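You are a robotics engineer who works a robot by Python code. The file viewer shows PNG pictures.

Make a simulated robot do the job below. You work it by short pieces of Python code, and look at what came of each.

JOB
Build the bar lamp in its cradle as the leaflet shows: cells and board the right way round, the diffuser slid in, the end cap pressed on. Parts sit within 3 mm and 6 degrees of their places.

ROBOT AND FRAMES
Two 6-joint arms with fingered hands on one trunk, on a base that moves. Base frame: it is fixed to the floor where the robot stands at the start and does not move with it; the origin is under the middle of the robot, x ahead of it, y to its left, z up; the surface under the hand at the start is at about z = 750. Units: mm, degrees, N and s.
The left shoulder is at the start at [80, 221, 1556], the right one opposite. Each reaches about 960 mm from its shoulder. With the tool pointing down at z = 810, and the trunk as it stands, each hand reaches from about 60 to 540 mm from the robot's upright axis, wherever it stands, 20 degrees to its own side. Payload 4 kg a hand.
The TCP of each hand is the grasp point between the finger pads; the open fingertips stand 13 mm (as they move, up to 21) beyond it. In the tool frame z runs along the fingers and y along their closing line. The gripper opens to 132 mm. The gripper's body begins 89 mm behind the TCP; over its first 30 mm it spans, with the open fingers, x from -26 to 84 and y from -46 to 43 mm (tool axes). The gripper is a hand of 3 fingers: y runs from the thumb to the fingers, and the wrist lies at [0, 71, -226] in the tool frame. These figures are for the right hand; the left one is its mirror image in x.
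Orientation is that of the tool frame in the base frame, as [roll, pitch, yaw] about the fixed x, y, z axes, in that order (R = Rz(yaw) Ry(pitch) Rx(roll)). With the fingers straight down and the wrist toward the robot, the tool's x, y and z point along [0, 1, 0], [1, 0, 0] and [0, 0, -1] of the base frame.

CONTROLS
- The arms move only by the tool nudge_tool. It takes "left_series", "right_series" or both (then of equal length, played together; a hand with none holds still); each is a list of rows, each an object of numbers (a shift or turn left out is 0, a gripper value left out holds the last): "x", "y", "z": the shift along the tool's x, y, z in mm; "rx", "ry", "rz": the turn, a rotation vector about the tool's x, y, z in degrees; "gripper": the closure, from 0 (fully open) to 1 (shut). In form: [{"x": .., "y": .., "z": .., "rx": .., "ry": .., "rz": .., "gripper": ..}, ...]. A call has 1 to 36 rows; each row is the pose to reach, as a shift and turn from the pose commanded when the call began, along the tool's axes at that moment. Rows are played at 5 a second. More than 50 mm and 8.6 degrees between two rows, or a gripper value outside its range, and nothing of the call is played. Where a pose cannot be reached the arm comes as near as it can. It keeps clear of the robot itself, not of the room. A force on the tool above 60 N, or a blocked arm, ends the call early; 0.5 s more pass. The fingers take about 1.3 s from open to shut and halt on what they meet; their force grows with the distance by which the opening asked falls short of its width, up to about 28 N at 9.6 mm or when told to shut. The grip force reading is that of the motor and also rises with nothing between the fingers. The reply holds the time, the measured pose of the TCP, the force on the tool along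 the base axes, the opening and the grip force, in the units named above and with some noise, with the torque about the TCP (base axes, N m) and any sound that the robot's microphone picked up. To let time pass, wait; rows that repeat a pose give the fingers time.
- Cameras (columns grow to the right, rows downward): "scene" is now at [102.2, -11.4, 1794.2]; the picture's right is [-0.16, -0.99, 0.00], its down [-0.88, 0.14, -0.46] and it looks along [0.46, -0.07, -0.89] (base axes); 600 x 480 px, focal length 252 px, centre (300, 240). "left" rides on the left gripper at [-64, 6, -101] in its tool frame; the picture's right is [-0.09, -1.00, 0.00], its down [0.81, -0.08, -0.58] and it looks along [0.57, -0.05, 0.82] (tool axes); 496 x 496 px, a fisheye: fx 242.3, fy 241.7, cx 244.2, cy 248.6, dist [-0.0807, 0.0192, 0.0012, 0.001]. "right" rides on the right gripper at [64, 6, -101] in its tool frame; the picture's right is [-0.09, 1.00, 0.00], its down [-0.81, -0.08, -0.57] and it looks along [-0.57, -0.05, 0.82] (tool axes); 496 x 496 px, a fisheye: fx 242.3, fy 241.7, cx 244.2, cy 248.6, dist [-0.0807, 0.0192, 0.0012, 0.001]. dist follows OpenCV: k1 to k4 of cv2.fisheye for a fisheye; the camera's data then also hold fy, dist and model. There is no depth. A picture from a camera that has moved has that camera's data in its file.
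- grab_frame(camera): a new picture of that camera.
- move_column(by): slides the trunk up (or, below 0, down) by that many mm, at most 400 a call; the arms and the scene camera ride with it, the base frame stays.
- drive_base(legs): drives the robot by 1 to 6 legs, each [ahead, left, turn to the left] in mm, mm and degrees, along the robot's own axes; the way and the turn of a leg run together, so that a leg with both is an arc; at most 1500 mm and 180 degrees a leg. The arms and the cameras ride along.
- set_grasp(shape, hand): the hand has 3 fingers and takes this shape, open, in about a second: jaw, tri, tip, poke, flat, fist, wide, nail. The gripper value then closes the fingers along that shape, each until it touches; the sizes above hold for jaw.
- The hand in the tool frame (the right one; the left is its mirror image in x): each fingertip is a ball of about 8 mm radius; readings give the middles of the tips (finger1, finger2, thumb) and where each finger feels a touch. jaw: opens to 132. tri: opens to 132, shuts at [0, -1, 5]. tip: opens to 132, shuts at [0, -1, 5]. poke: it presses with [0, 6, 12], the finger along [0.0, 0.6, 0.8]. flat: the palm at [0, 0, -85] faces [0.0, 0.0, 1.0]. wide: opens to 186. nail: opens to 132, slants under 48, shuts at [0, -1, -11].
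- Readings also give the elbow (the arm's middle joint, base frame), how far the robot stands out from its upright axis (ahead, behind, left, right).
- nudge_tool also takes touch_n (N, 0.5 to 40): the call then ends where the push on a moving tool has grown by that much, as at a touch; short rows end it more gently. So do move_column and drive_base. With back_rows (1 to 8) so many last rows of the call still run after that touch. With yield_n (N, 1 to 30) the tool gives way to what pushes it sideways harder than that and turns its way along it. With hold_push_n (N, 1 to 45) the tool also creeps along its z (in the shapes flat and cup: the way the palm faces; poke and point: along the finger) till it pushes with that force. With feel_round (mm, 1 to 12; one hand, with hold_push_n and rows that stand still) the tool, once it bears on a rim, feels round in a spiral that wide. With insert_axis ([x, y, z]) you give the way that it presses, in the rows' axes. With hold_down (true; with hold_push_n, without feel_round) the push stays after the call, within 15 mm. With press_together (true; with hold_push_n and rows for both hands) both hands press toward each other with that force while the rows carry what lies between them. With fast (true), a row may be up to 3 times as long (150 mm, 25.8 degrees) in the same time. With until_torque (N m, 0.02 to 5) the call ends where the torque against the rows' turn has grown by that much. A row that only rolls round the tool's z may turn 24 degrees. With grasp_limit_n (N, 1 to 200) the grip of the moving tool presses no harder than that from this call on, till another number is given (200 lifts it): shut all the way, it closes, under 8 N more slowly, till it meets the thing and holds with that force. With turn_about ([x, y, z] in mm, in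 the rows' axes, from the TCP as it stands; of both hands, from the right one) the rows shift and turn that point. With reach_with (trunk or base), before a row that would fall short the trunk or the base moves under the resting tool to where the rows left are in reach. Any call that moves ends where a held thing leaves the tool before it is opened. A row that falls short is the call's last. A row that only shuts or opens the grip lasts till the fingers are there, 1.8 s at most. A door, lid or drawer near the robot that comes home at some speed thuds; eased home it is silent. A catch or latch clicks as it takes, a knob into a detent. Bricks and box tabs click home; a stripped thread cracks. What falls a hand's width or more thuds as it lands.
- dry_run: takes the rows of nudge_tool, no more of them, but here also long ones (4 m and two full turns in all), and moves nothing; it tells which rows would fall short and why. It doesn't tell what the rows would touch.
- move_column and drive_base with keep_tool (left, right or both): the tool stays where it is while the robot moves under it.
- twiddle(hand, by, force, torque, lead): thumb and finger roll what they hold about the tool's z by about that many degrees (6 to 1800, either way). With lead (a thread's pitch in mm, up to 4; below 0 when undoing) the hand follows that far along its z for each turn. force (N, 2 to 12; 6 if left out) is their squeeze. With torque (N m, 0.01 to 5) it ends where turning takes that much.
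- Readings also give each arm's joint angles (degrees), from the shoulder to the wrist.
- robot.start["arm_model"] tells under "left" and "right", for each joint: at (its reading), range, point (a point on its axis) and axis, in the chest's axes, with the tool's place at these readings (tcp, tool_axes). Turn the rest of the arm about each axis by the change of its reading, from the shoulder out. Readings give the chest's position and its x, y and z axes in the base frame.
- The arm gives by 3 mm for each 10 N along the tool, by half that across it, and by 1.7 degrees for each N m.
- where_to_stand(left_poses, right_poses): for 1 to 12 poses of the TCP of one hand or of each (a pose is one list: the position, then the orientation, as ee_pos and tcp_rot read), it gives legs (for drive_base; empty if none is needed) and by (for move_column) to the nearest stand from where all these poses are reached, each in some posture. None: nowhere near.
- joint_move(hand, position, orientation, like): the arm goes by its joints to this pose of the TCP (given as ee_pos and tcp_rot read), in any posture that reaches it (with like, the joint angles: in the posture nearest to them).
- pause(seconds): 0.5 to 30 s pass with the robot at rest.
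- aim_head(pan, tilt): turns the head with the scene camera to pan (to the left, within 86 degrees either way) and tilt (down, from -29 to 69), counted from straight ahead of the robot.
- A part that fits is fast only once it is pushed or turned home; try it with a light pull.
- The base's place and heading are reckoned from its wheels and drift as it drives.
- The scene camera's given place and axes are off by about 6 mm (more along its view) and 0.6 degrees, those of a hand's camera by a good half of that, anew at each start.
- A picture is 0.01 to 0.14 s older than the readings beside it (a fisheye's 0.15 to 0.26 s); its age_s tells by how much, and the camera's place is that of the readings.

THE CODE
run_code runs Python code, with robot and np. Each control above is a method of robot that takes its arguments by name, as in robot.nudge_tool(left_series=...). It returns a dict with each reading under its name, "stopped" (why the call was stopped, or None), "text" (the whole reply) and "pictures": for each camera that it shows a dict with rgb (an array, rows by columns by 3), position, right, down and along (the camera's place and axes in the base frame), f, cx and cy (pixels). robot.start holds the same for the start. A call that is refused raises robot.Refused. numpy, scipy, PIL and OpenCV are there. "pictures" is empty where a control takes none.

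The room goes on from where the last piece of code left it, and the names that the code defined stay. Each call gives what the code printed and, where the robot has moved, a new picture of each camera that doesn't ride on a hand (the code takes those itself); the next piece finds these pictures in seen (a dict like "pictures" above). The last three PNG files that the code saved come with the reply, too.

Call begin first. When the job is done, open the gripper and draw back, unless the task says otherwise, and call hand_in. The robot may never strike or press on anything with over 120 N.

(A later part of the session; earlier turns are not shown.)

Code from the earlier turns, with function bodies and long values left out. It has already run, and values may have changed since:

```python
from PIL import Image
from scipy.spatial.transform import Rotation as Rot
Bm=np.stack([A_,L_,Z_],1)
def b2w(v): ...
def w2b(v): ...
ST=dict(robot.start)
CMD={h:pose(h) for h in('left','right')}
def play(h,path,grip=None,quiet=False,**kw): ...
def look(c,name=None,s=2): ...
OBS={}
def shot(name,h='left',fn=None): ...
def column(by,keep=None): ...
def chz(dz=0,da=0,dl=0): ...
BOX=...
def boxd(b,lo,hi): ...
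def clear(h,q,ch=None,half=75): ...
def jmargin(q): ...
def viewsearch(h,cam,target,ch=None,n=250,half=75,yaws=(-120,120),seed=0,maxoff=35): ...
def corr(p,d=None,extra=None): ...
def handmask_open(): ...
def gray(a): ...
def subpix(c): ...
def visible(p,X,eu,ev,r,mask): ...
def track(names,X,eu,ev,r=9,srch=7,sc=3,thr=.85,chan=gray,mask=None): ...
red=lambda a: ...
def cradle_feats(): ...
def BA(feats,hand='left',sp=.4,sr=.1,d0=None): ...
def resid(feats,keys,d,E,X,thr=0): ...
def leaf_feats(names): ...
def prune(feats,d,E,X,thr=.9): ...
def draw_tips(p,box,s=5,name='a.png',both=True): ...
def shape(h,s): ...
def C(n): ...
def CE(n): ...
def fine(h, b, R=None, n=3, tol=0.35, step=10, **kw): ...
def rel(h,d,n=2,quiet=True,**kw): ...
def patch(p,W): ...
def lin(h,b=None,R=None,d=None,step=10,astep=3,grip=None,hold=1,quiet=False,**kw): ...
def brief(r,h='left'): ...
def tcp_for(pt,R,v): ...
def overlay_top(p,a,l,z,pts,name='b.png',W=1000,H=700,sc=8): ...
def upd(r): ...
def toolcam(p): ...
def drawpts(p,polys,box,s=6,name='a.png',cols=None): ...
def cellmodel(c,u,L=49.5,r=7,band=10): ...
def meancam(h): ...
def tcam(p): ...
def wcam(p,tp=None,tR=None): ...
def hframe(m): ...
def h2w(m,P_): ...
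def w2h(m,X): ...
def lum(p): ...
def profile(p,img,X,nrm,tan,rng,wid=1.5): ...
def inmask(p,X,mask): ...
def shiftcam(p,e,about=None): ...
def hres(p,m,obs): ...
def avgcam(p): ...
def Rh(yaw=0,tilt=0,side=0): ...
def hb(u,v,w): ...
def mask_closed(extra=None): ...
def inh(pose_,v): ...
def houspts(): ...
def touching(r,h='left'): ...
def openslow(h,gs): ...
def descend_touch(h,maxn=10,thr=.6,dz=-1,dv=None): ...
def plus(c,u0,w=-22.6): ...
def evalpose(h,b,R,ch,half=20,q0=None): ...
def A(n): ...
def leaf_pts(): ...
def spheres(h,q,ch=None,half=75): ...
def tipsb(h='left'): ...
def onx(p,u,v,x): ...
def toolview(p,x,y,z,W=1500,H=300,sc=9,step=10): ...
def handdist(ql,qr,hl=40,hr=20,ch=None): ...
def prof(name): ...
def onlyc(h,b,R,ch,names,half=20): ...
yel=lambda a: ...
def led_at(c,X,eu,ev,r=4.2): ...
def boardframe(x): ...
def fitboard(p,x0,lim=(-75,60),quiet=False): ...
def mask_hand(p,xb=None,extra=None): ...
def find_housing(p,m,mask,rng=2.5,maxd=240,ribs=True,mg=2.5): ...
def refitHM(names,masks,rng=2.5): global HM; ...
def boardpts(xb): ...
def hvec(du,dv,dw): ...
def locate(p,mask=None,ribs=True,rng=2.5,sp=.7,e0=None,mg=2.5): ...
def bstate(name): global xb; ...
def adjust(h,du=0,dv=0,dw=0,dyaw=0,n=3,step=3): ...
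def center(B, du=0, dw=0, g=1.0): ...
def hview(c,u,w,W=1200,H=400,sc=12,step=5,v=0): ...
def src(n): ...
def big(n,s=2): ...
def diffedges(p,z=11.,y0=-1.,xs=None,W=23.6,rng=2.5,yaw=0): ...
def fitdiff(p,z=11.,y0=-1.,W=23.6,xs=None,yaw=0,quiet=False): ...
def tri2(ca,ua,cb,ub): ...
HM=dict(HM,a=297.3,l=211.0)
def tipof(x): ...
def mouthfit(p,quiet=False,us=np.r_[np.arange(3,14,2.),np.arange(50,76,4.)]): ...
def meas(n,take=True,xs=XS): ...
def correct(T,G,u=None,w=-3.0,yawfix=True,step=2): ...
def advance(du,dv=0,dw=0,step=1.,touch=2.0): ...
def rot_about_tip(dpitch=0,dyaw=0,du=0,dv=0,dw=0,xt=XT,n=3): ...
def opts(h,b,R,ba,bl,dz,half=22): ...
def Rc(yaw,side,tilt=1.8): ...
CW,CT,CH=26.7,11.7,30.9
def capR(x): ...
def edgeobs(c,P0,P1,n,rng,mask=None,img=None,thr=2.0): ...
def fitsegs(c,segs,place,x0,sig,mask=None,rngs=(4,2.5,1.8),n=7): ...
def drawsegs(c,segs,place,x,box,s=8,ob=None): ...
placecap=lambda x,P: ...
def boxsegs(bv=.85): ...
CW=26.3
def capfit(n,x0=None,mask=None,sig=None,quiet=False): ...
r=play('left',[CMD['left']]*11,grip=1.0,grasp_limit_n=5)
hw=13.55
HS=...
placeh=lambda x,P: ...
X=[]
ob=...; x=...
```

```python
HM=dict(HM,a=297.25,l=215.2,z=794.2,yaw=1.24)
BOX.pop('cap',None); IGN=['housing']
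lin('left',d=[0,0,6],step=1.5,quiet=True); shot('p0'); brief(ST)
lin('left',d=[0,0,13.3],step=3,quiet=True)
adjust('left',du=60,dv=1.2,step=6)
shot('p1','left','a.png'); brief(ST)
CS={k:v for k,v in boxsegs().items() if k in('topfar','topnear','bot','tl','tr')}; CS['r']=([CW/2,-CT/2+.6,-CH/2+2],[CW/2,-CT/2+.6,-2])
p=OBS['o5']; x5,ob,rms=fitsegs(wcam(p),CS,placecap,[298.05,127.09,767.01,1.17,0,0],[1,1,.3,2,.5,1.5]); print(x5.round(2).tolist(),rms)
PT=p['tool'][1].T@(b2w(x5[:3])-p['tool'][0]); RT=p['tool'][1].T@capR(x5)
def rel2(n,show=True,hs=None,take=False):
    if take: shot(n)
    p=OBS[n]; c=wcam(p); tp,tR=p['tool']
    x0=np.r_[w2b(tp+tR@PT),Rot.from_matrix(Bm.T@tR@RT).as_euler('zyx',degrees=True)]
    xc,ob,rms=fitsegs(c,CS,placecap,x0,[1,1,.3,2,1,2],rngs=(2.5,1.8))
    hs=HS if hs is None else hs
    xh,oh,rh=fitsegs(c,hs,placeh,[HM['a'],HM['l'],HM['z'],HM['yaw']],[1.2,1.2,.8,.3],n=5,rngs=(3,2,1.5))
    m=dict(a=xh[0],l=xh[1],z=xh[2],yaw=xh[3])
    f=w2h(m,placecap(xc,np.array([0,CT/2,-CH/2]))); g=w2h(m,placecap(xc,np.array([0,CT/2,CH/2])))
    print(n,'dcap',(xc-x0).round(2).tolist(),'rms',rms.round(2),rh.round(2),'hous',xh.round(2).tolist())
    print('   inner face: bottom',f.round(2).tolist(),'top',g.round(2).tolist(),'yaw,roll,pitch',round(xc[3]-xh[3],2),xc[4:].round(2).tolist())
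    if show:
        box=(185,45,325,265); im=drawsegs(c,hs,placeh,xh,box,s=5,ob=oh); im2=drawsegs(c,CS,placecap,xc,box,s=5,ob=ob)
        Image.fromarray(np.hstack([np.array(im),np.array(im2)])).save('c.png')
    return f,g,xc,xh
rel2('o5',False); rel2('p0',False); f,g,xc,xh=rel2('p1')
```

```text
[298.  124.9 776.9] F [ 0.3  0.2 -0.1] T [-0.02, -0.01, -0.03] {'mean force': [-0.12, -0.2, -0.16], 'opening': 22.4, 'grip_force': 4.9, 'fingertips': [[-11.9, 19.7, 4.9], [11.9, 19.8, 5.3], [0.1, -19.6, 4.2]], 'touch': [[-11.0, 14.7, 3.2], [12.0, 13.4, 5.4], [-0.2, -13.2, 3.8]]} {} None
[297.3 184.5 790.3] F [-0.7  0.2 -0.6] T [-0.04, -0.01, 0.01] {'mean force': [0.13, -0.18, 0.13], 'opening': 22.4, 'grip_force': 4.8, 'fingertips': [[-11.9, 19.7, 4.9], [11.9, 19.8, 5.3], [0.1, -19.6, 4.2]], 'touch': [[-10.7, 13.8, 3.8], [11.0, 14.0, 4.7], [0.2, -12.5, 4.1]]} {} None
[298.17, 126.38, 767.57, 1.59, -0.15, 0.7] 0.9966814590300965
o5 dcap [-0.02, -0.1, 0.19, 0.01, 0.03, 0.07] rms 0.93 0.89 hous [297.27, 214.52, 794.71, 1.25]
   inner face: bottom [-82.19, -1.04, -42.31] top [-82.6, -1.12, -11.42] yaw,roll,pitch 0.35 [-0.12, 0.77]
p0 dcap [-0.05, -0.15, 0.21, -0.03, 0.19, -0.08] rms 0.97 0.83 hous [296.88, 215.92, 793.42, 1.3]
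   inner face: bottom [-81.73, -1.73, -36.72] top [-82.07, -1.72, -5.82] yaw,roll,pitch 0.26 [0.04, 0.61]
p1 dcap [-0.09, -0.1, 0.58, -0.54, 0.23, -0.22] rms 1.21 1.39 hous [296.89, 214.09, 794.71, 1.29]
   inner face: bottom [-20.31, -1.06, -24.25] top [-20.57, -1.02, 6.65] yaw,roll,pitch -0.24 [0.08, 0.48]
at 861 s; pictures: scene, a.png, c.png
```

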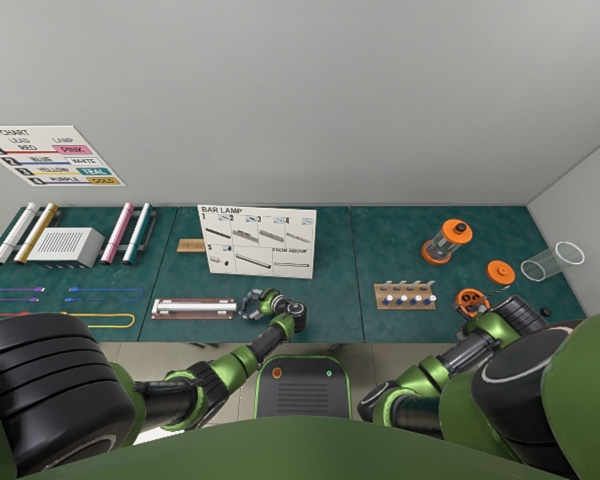

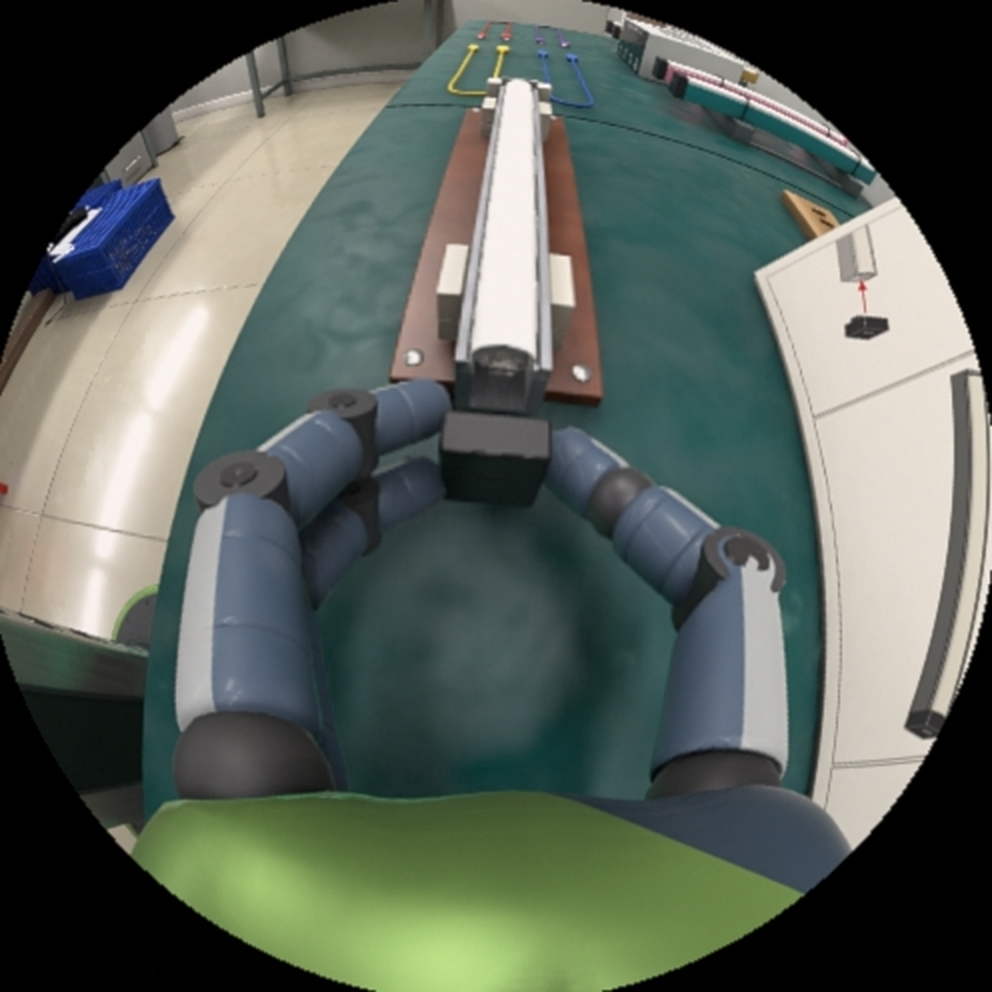

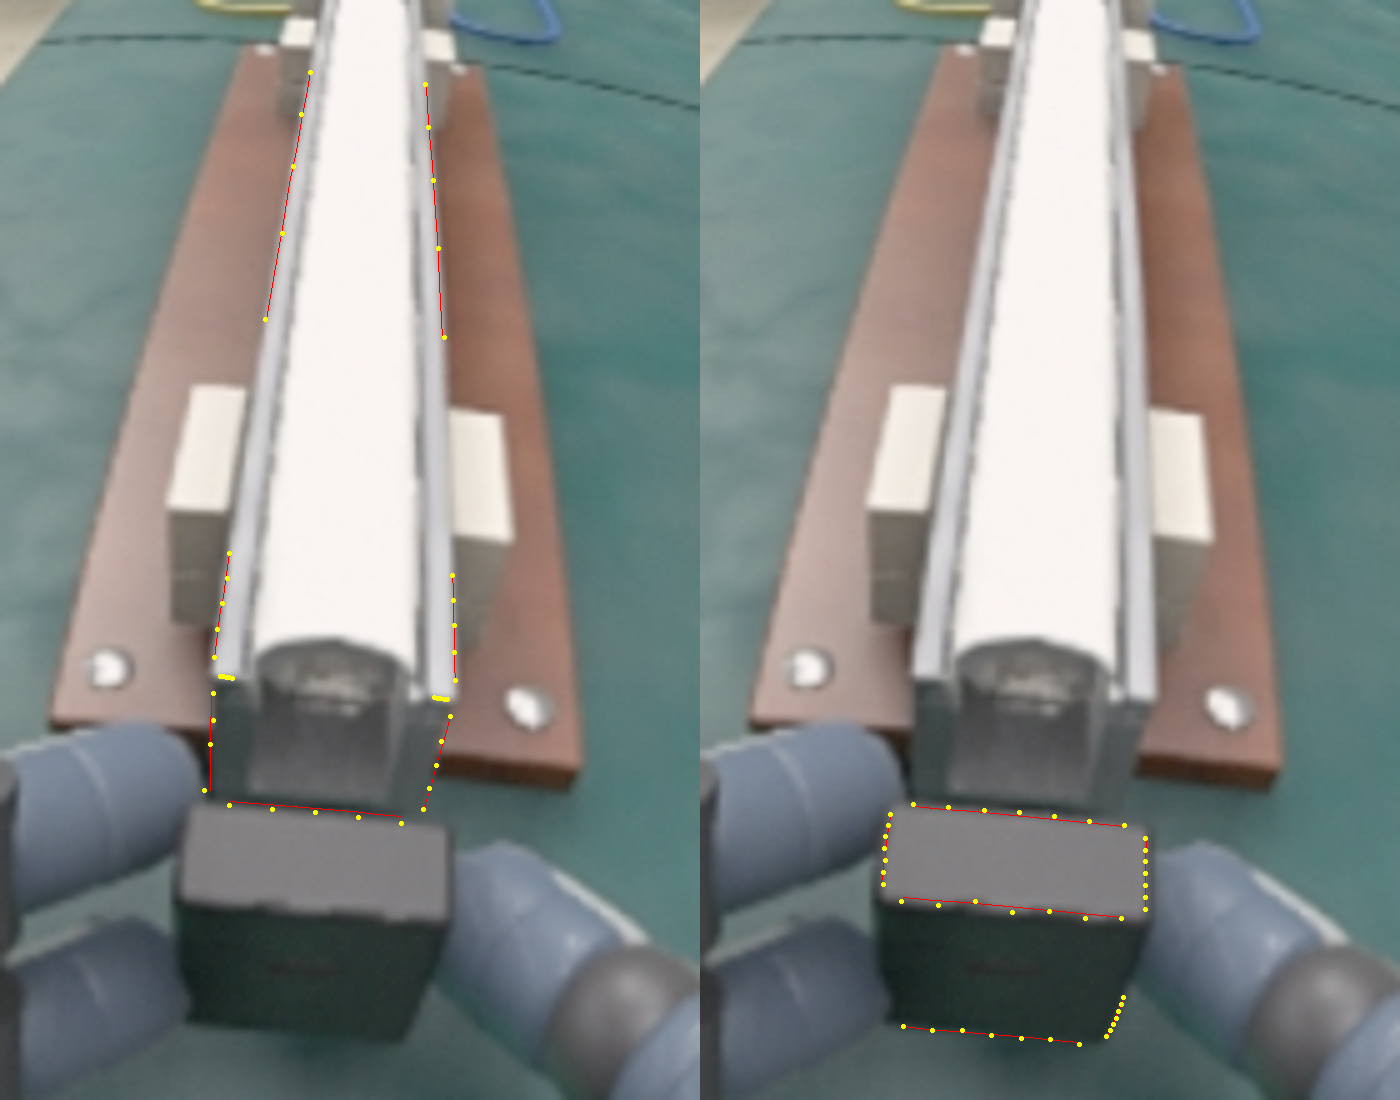

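```python
HS2={k:v for k,v in HS.items() if k in('rl','rr','rl2','rr2','ll','lr')}; HS2['rl']=([8,-hw,0],[20,-hw,0]); HS2['rl2']=([62,-hw,0],[180,-hw,0]); HS2['rr2']=([62,hw,0],[180,hw,0])
adjust('left',du=10.5,dv=1.05,dw=1.3,step=2)
f,g,xc,xh=rel2('p2',hs=HS2,take=True); brief(ST)
```

```text
p2 dcap [-0.1, -0.12, 0.59, -0.65, 0.32, -0.33] rms 1.32 0.39 hous [297.5, 214.8, 793.53, 1.24]
   inner face: bottom [-10.48, 0.69, -22.18] top [-10.68, 0.78, 8.72] yaw,roll,pitch -0.3 [0.17, 0.36]
[299.5 195.1 791.2] F [-0.2 -0.5 -0.7] T [0.01, -0.01, -0.01] {'mean force': [-0.1, -0.19, -0.47], 'opening': 22.4, 'grip_force': 4.4, 'fingertips': [[-11.9, 19.7, 4.9], [11.9, 19.8, 5.3], [0.1, -19.6, 4.2]], 'touch': [[-10.4, 14.3, 4.3], [11.3, 13.7, 5.2], [-0.8, -13.0, 3.6]]} {} None
at 863 s; pictures: scene, c.png
```

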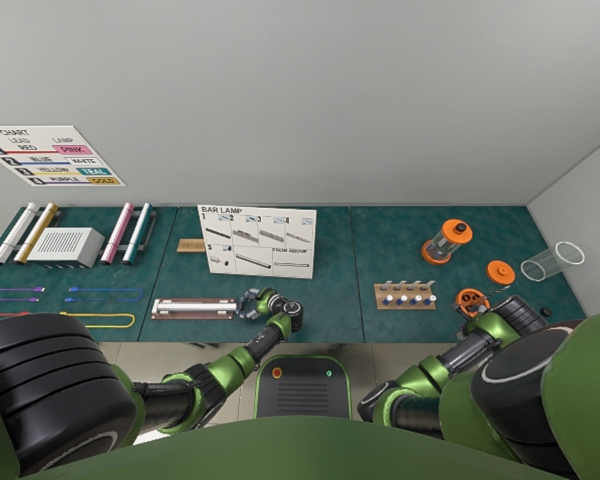

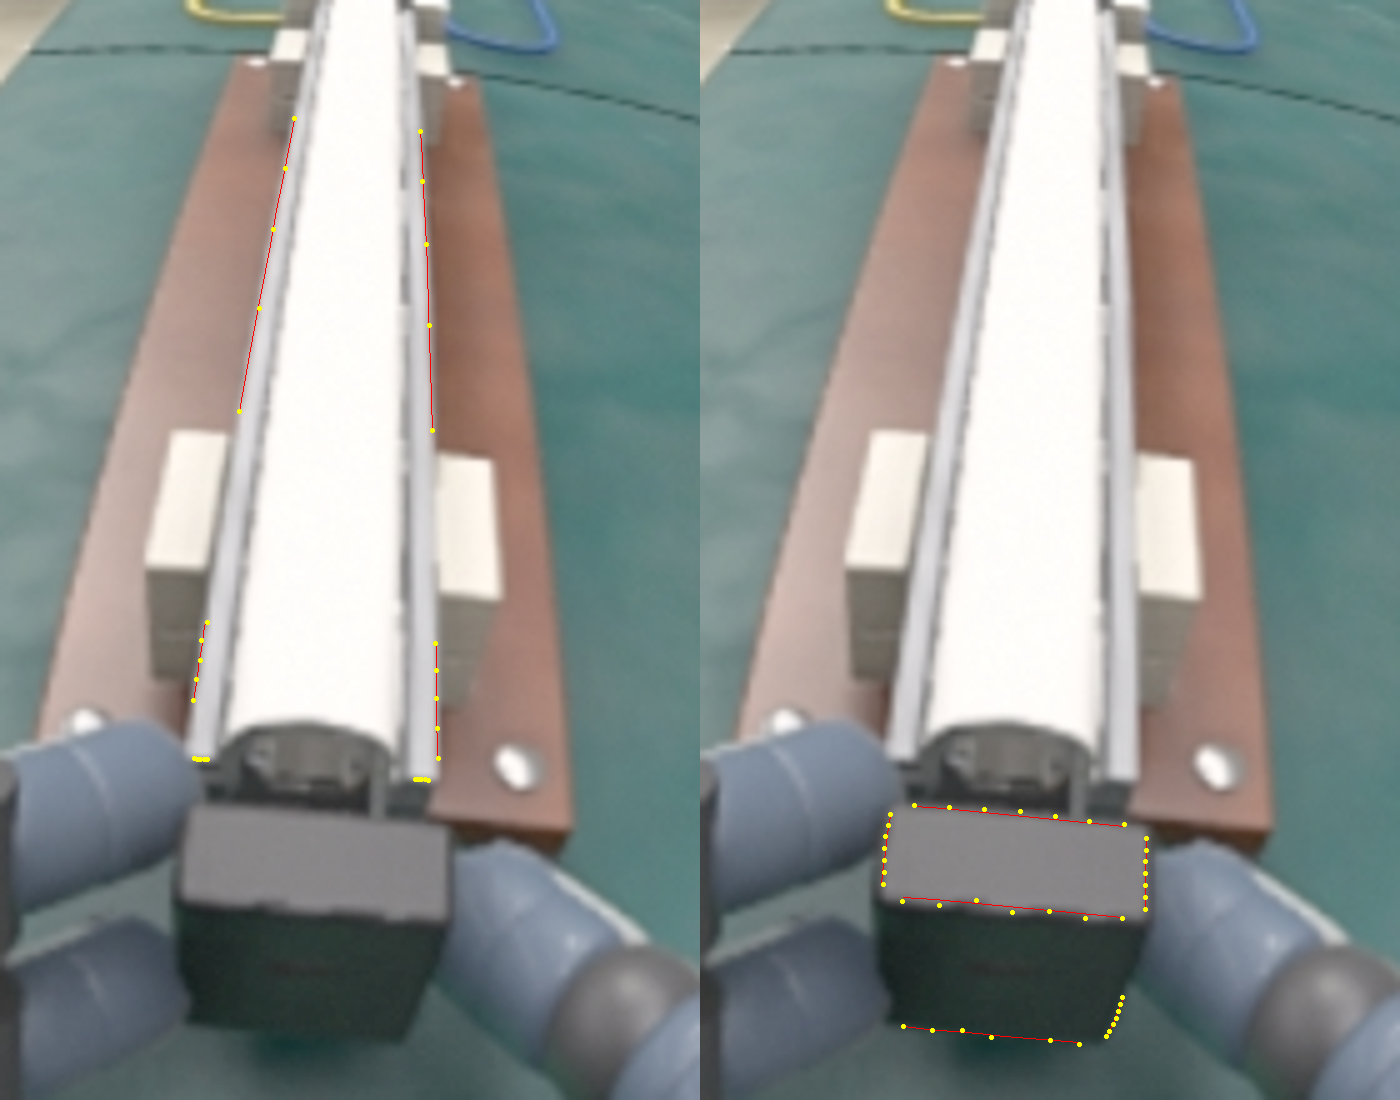

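```python
r=advance(12,dv=-.55,dw=0,step=1,touch=2.5)
HS3=dict(HS2); HS3.pop('ll'); HS3.pop('lr'); HS3['rl']=([14,-hw,0],[24,-hw,0]); HS3['rr']=([8,hw,0],[22,hw,0])
f,g,xc,xh=rel2('p3',hs=HS3,take=True); brief(ST)
```

```text
STOPPED stopped in row 13 (left hand): the force on the tool changed by as much as was asked; the commanded pose now lies on the row's line, as far along as the tool got
[297.9 204.9 792.3] F [-0.1 -0.5  0.1] T [-0.01, 0.01, -0.02] {'opening': 24.3, 'grip_force': 4.8, 'fingertips': [[-11.9, 19.7, 4.9], [11.9, 19.8, 5.3], [0.1, -19.6, 4.2]], 'touch': [[-10.9, 12.6, 4.6], [11.5, 13.5, 4.4], [-0.3, -13.6, 4.1]]} {"left joints allow a turn about the tool's z of": [30.0, -70.0], 'stopped in row 13 (left hand)': "the force on the tool changed by as much as was asked; the commanded pose now lies on the row's line, as far along as the tool got"} stopped in row 13 (left hand): the force on the tool changed by as much as was asked; the commanded pose now lies on the row's line, as far along as the tool got
p3 dcap [0.49, -0.84, 1.46, -0.61, 0.62, -0.39] rms 2.18 0.51 hous [297.44, 215.2, 794.69, 1.36]
   inner face: bottom [-1.85, -0.25, -21.38] top [-2.02, 0.0, 9.52] yaw,roll,pitch -0.38 [0.47, 0.31]
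[297.8 204.8 792.3] F [-0.5 -0.2 -0.5] T [-0.03, 0.01, 0.0] {'mean force': [0.23, -0.4, 0.2], 'opening': 24.3, 'grip_force': 4.8, 'fingertips': [[-11.9, 19.7, 4.9], [11.9, 19.8, 5.3], [0.1, -19.6, 4.2]], 'touch': [[-10.9, 13.6, 3.8], [11.0, 13.0, 4.6], [0.7, -13.8, 4.5]]} {} None
at 867 s; pictures: scene, c.png
```

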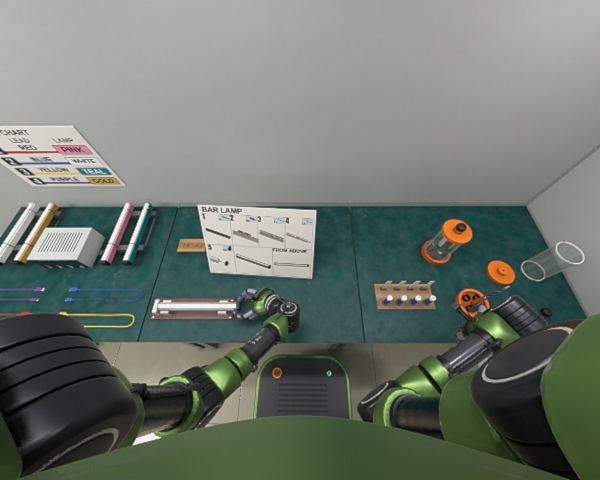

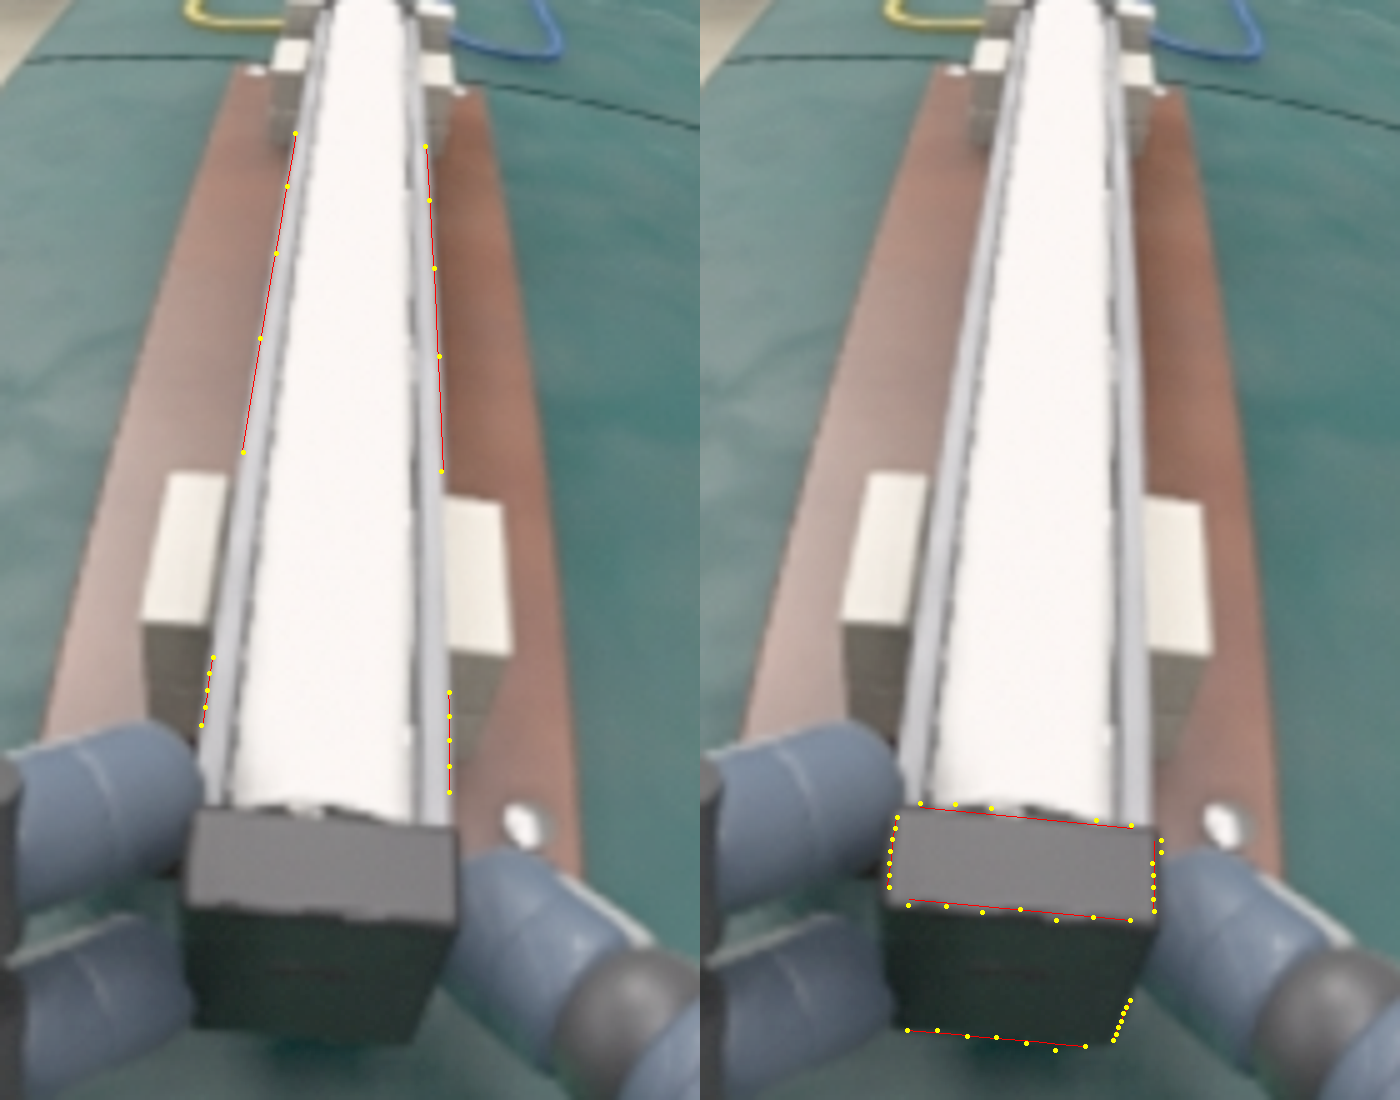

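```python
print(ST['text'][-700:])
for i in range(7):
    r=rel('left',[0,0,-.5],n=4); F=w2b(r['left_mean force']); print(i,w2b(r['left_ee_pos']),F,w2b(r['left_ft_torque']).round(2).tolist(),{k:r[k] for k in r if 'sound' in k or 'hear' in k})
    if F[2]>.8: break
f,g,xc,xh=rel2('p4',hs=HS3,take=True)
```

```text
e_pos: [-135.1, -573.2, 933.1]
right_tcp_rot: [146.9, 0.0, 8.1]
right_ft_force: [-0.6, 0.7, -0.6]
right_mean force: [-0.17, 0.21, 0.1]
right_ft_torque: [-0.01, -0.02, -0.03]
right_opening: 38.9
right_grip_force: 0.1
right_shape: jaw
right_fingertips: [[12.0, 27.8, 5.1], [-13.0, 28.3, 4.8], [0.1, -29.1, 3.8]]
right_joint angles: [57.1, -14.3, 0.0, 119.0, -1.5, -111.4, -11.8]
right_elbow: [-128.1, -168.8, 1111.6]
trunk travel left (down, up): [-737.0, 103.0]
robot x, y, heading: [-67.8, -1.6, -35.8]
stands out: [416.0, 290.0, 321.0, 550.0]
chest position: [-62.4, -2.0, 1484.1]
chest axes: [[0.8075, -0.5898, -0.0009], [0.5898, 0.8075, 0.0005], [0.0005, -0.0009, 1.0]]
head pan, tilt: [0.0, 60.0]
0 [297.8 204.7 792.3] [-0.1 -0.2  0. ] [-0.0, -0.01, -0.02] {}
1 [297.8 204.7 792.3] [-0.3 -0.1 -0.1] [-0.01, 0.01, 0.01] {}
2 [297.6 206.3 791.4] [-0.2 -0.9  0.1] [-0.03, 0.0, -0.04] {}
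3 [297.5 206.4 791.5] [-0.2 -0.9 -0.3] [0.05, -0.04, 0.0] {}
4 [298.1 206.4 791.3] [-0.5 -1.1  0. ] [0.01, -0.01, 0.01] {}
5 [297.7 205.4 790.1] [-0.2 -1.1  2.5] [0.01, 0.02, -0.01] {}
p4 dcap [0.57, -0.76, 1.21, 0.36, 0.12, 0.23] rms 1.6 0.41 hous [297.17, 215.2, 794.41, 1.3]
   inner face: bottom [-1.03, 0.12, -23.47] top [-1.53, 0.09, 7.42] yaw,roll,pitch 0.54 [-0.04, 0.93]
at 873 s; pictures: scene, c.png
```

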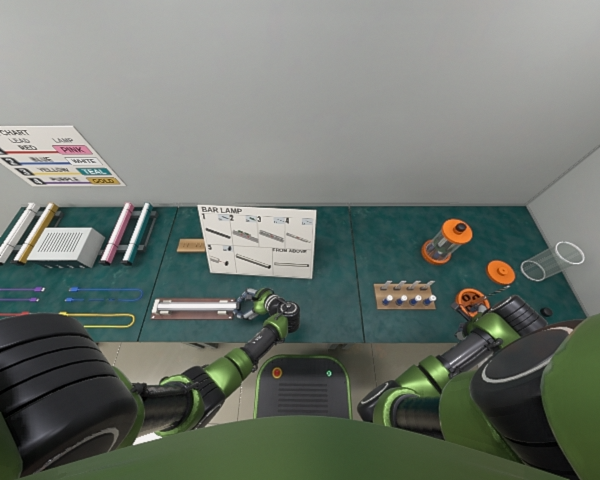

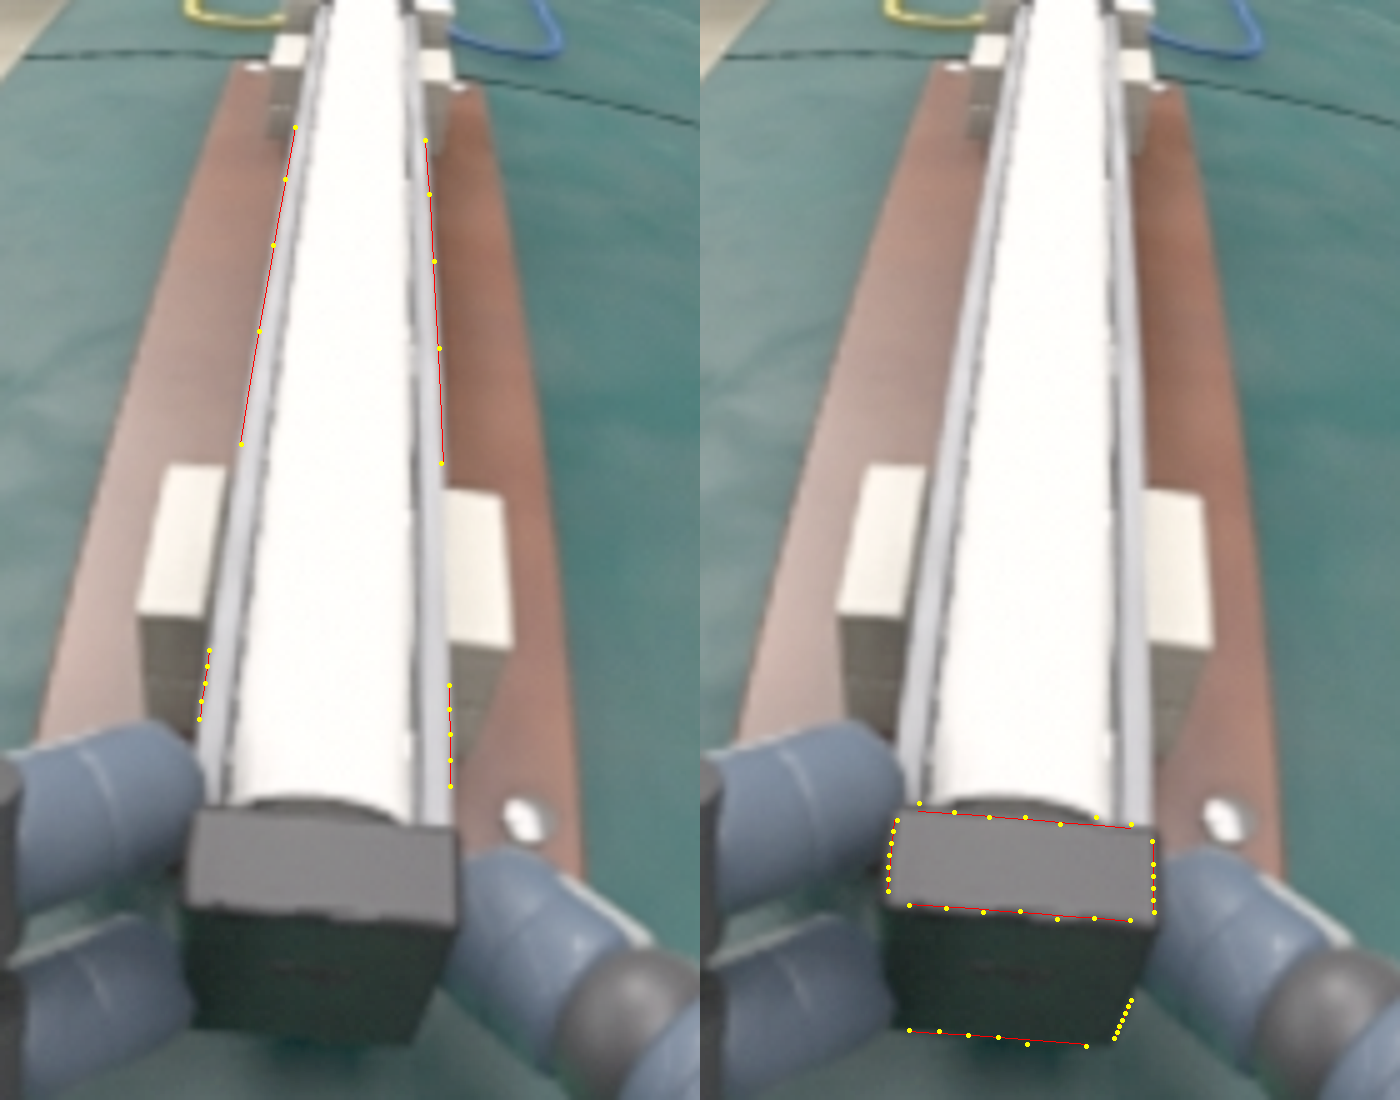

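```python
r=rel('left',[0,0,.7],n=4); brief(r)
r=play('left',[CMD['left']]*6,grasp_limit_n=10,quiet=True); brief(r)
r=play('left',[CMD['left']]*6,grasp_limit_n=18,quiet=True); brief(r)
f,g,xc,xh=rel2('p5',hs=HS3,take=True,show=False)
for i in range(8):
    r=rel('left',hvec(.6,0,0),n=4); F=w2b(r['left_mean force']); oth={k:r[k] for k in r if not k.startswith(('left_','right_')) and k not in robot.start}
    print(i,w2b(r['left_ee_pos']),F,r['left_opening'],oth)
    if -F[1]>9 or r['stopped']: break
f,g,xc,xh=rel2('p6',hs=HS3,take=True)
```

```text
[297.5 205.4 790.3] F [ 0.2 -1.1  2.5] T [-0.03, 0.02, -0.02] {'mean force': [-0.51, -0.95, 1.97], 'opening': 24.4, 'grip_force': 5.0, 'fingertips': [[-12.4, 19.1, 4.5], [12.3, 19.4, 5.2], [0.1, -19.6, 4.2]], 'touch': [[-11.4, 12.7, 4.1], [10.7, 13.0, 5.2], [-0.1, -14.0, 4.1]]} {"left joints allow a turn about the tool's z of": [30.0, -70.0]} None
[297.5 205.2 790.4] F [ 1.4 -1.8  2.3] T [0.01, -0.02, -0.04] {'mean force': [-0.15, -1.27, 1.83], 'opening': 22.3, 'grip_force': 9.9, 'fingertips': [[-12.4, 19.1, 4.5], [12.3, 19.4, 5.2], [0.1, -19.6, 4.2]], 'touch': [[-10.9, 14.5, 3.8], [11.3, 13.1, 4.7], [0.3, -13.7, 3.5]]} {"left joints allow a turn about the tool's z of": [30.0, -70.0]} None
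[297.5 205.5 790.2] F [ 0.7 -1.   2. ] T [-0.01, 0.03, -0.03] {'mean force': [0.07, -1.3, 1.82], 'opening': 23.3, 'grip_force': 17.4, 'fingertips': [[-12.4, 19.1, 4.5], [12.3, 19.4, 5.2], [0.1, -19.6, 3.9]], 'touch': [[-11.0, 14.3, 2.6], [11.0, 13.4, 4.8], [-0.2, -12.7, 3.8]]} {"left joints allow a turn about the tool's z of": [30.0, -70.0]} None
p5 dcap [0.2, -0.62, 0.35, 0.7, -0.53, 0.39] rms 1.15 0.38 hous [296.9, 215.19, 794.55, 1.26]
   inner face: bottom [-0.74, -0.04, -24.36] top [-1.32, -0.42, 6.53] yaw,roll,pitch 0.94 [-0.68, 1.08]
0 [297.5 205.5 790.2] [ 0.6 -0.6  1. ] 23.3 {"left joints allow a turn about the tool's z of": [30.0, -70.0]}
1 [297.5 205.5 790.2] [ 0.5 -0.9  1.7] 23.3 {"left joints allow a turn about the tool's z of": [30.0, -70.0]}
2 [298.8 205.7 790.7] [ 0.3 -2.4  0.8] 23.3 {"left joints allow a turn about the tool's z of": [30.0, -70.0]}
3 [298.9 205.9 790.7] [ 0.7 -3.4  0.8] 23.3 {"left joints allow a turn about the tool's z of": [30.0, -70.0]}
4 [299.  206.1 790.7] [ 0.5 -5.1 -0.2] 23.4 {"left joints allow a turn about the tool's z of": [30.0, -70.0]}
5 [299.  206.1 790.7] [ 0.6 -5.8 -0.4] 23.4 {"left joints allow a turn about the tool's z of": [30.0, -70.0]}
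6 [299.  206.1 790.7] [ 0.5 -5.3 -0.1] 23.4 {"left joints allow a turn about the tool's z of": [30.0, -70.0]}
7 [297.7 206.5 792. ] [-0.  -7.8 -0.7] 23.4 {"left joints allow a turn about the tool's z of": [30.0, -70.0]}
p6 dcap [-0.24, -2.95, 3.84, 2.02, 1.76, 0.75] rms 2.71 0.59 hous [296.7, 215.19, 795.48, 1.14]
   inner face: bottom [-2.05, -0.87, -19.99] top [-2.74, -0.08, 10.89] yaw,roll,pitch 2.3 [1.49, 1.24]
at 885 s; pictures: scene, c.png
```

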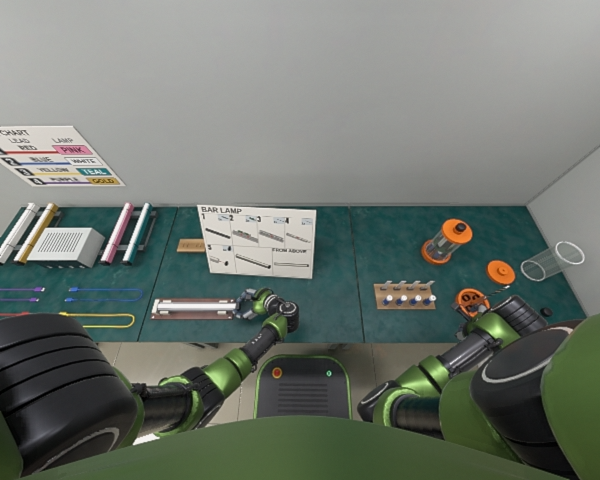

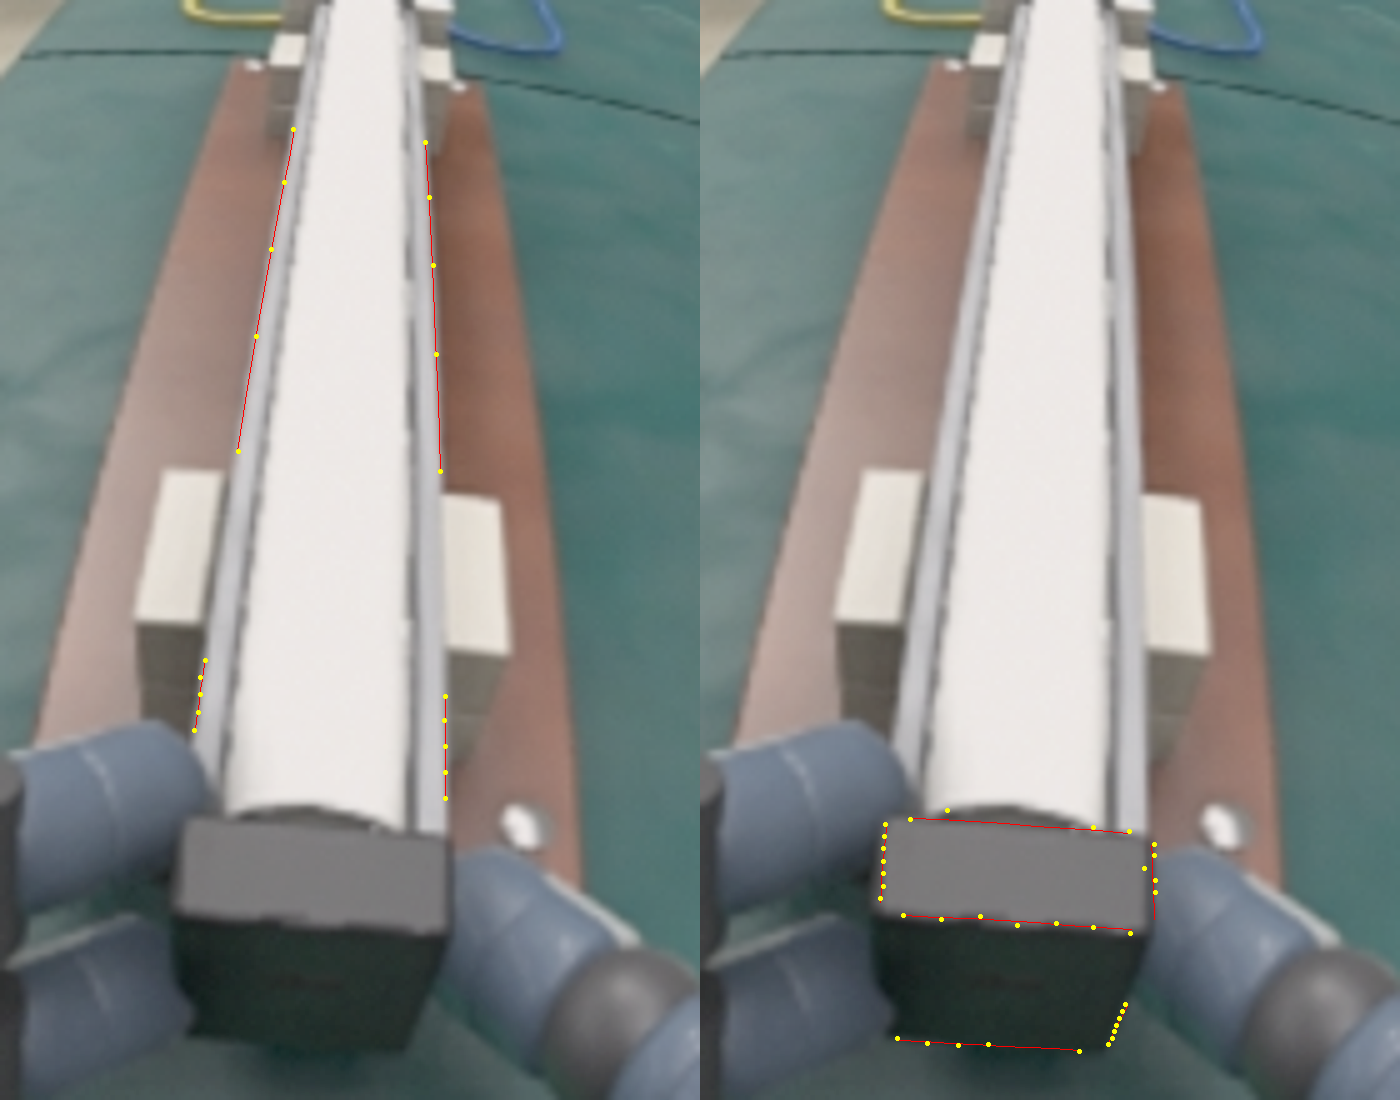

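```python
def others(r): return {k:r[k] for k in r if not k.startswith(('left_','right_')) and k not in robot.start and 'joints allow' not in k}
for i in range(9):
    r=rel('left',hvec(.7,0,-.12),n=4); F=w2b(r['left_mean force'])
    print(i,w2b(r['left_ee_pos']),F,r['left_opening'],r['left_touch'],others(r))
    if -F[1]>15 or r['stopped']: break
shot('p7','left')
def crop(n,box=(195,165,305,270),s=7): 
    im=Image.fromarray(OBS[n]['rgb']).crop(box).resize(((box[2]-box[0])*s,(box[3]-box[1])*s),Image.BICUBIC); return (255*(np.array(im)/255.)**.7).astype(np.uint8)
Image.fromarray(np.hstack([crop('p5'),crop('p7')])).save('c.png')
```

```text
0 [297.8 206.6 791.8] [-1.3 -9.5  0.2] 23.6 [[-9.6, 13.8, 2.8], [11.1, 14.4, 4.9], [-0.5, -13.3, 3.7]] {'heard': 'snap'}
1 [297.8 206.7 791.8] [ -1.2 -10.2   0.7] 23.6 [[-10.4, 14.2, 3.0], [10.3, 14.1, 4.9], [-0.4, -12.7, 3.7]] {}
2 [297.9 206.9 791.8] [ -2.1 -12.1   1.2] 23.6 [[-9.5, 13.9, 1.7], [11.2, 13.7, 5.4], [0.7, -13.6, 3.6]] {}
3 [297.7 207.  791.8] [ -0.4 -12.9   0.7] 23.6 [[-9.9, 13.7, 1.7], [10.7, 14.2, 4.3], [0.2, -12.9, 4.0]] {}
4 [297.7 207.3 790.5] [ -0.9 -14.1   0.7] 23.6 [[-9.8, 13.2, 2.2], [11.0, 13.3, 5.8], [0.1, -13.1, 3.6]] {}
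5 [297.9 207.8 790.5] [ -1.2 -16.2   0.2] 23.6 [[-9.9, 14.1, 2.2], [11.2, 14.1, 5.0], [-0.2, -13.2, 2.9]] {}
at 891 s; pictures: scene, c.png
```

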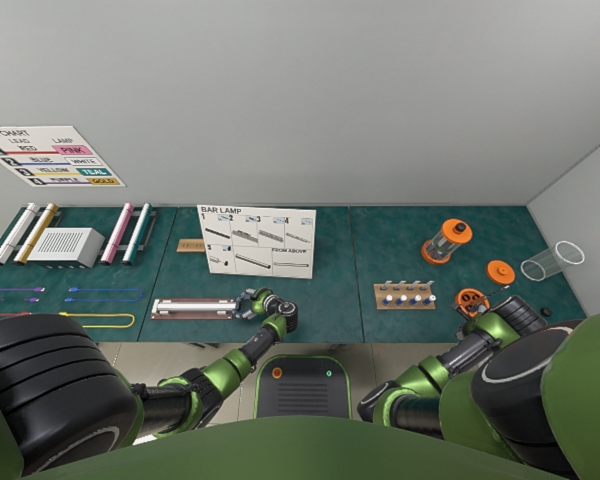

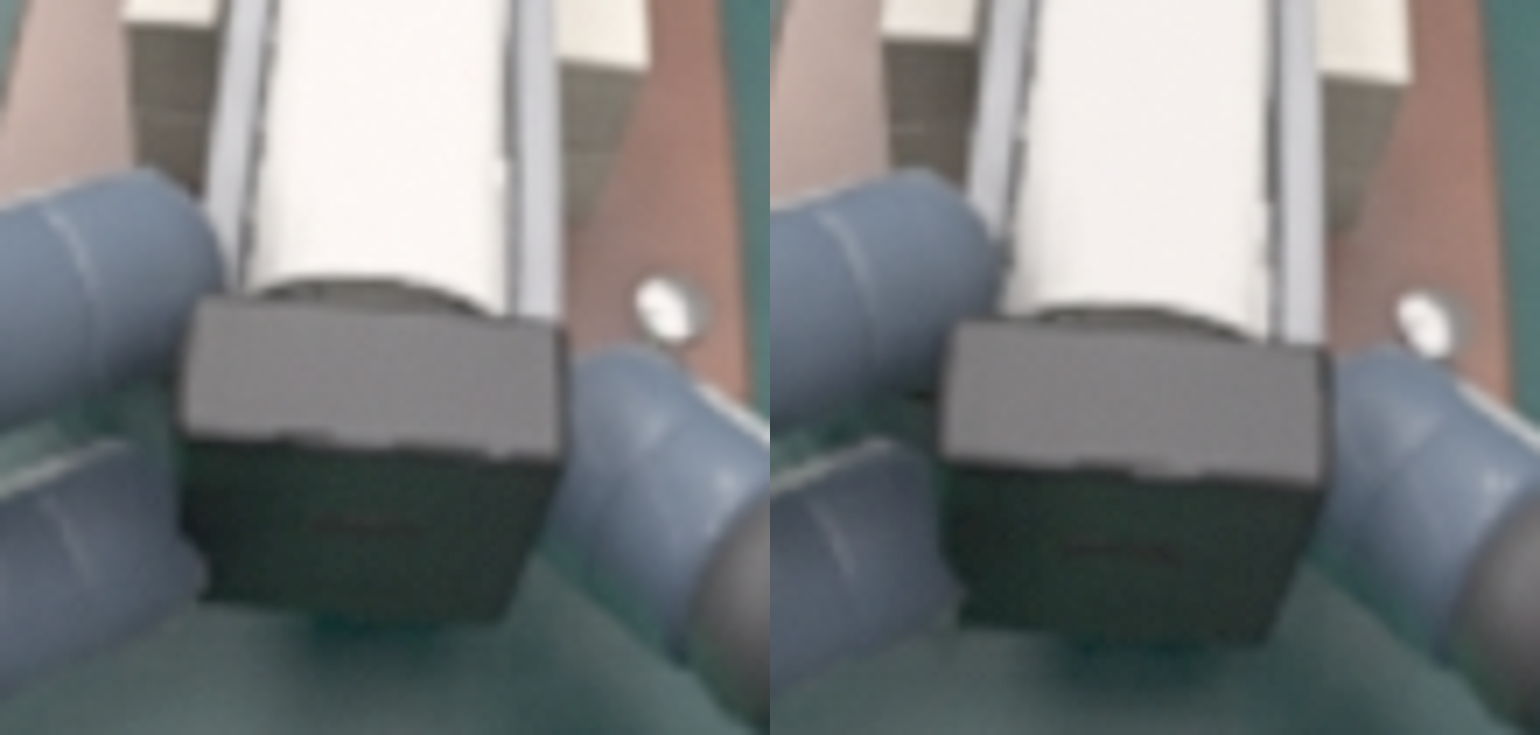

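```python
for i in range(16):
    r=rel('left',hvec(-.8,0,.07),n=3); F=w2b(r['left_mean force'])
    print(i,w2b(r['left_ee_pos']),F,others(r))
    if F[1]>-.6: break
shot('p8')
for i in range(4):
    r=rel('left',hvec(-.6,0,0),n=4); F=w2b(r['left_mean force'])
    print('pull',i,w2b(r['left_ee_pos']),F,others(r))
    if F[1]>1.2: break
shot('p9')
Image.fromarray(np.hstack([crop('p8',(195,130,305,270),6),crop('p9',(195,130,305,270),6)])).save('c.png')
```

```text
0 [297.9 207.7 790.5] [ -0.8 -15.6   0. ] {}
1 [297.9 207.5 790.5] [ -0.4 -13.1   0.6] {}
2 [297.7 207.4 790.4] [ -0.1 -11.    1. ] {}
3 [297.9 207.4 790.4] [ -1.3 -10.2   1.4] {}
4 [297.8 207.2 790.3] [-1.3 -8.4  2.2] {}
5 [297.9 206.9 790.8] [-0.7 -6.8  0.9] {}
6 [297.9 206.9 790.7] [ 0.2 -5.8  2.6] {}
7 [297.8 206.7 790.6] [ 0.1 -3.9  2.9] {}
8 [298.7 206.3 790.7] [ 0.2 -2.3  4.1] {}
9 [298.8 206.2 790.7] [ 0.9 -1.4  4.1] {}
10 [298.6 205.8 790.2] [1.1 0.1 3.7] {}
pull 0 [296.3 206.6 789.3] [1.1 0.8 2.4] {}
pull 1 [296.2 206.5 789.3] [1.  0.8 2.3] {}
pull 2 [299.5 204.4 790.5] [0.2 1.1 2.6] {}
pull 3 [299.5 204.4 790.5] [-0.   1.3  2.4] {}
at 904 s; pictures: scene, c.png
```

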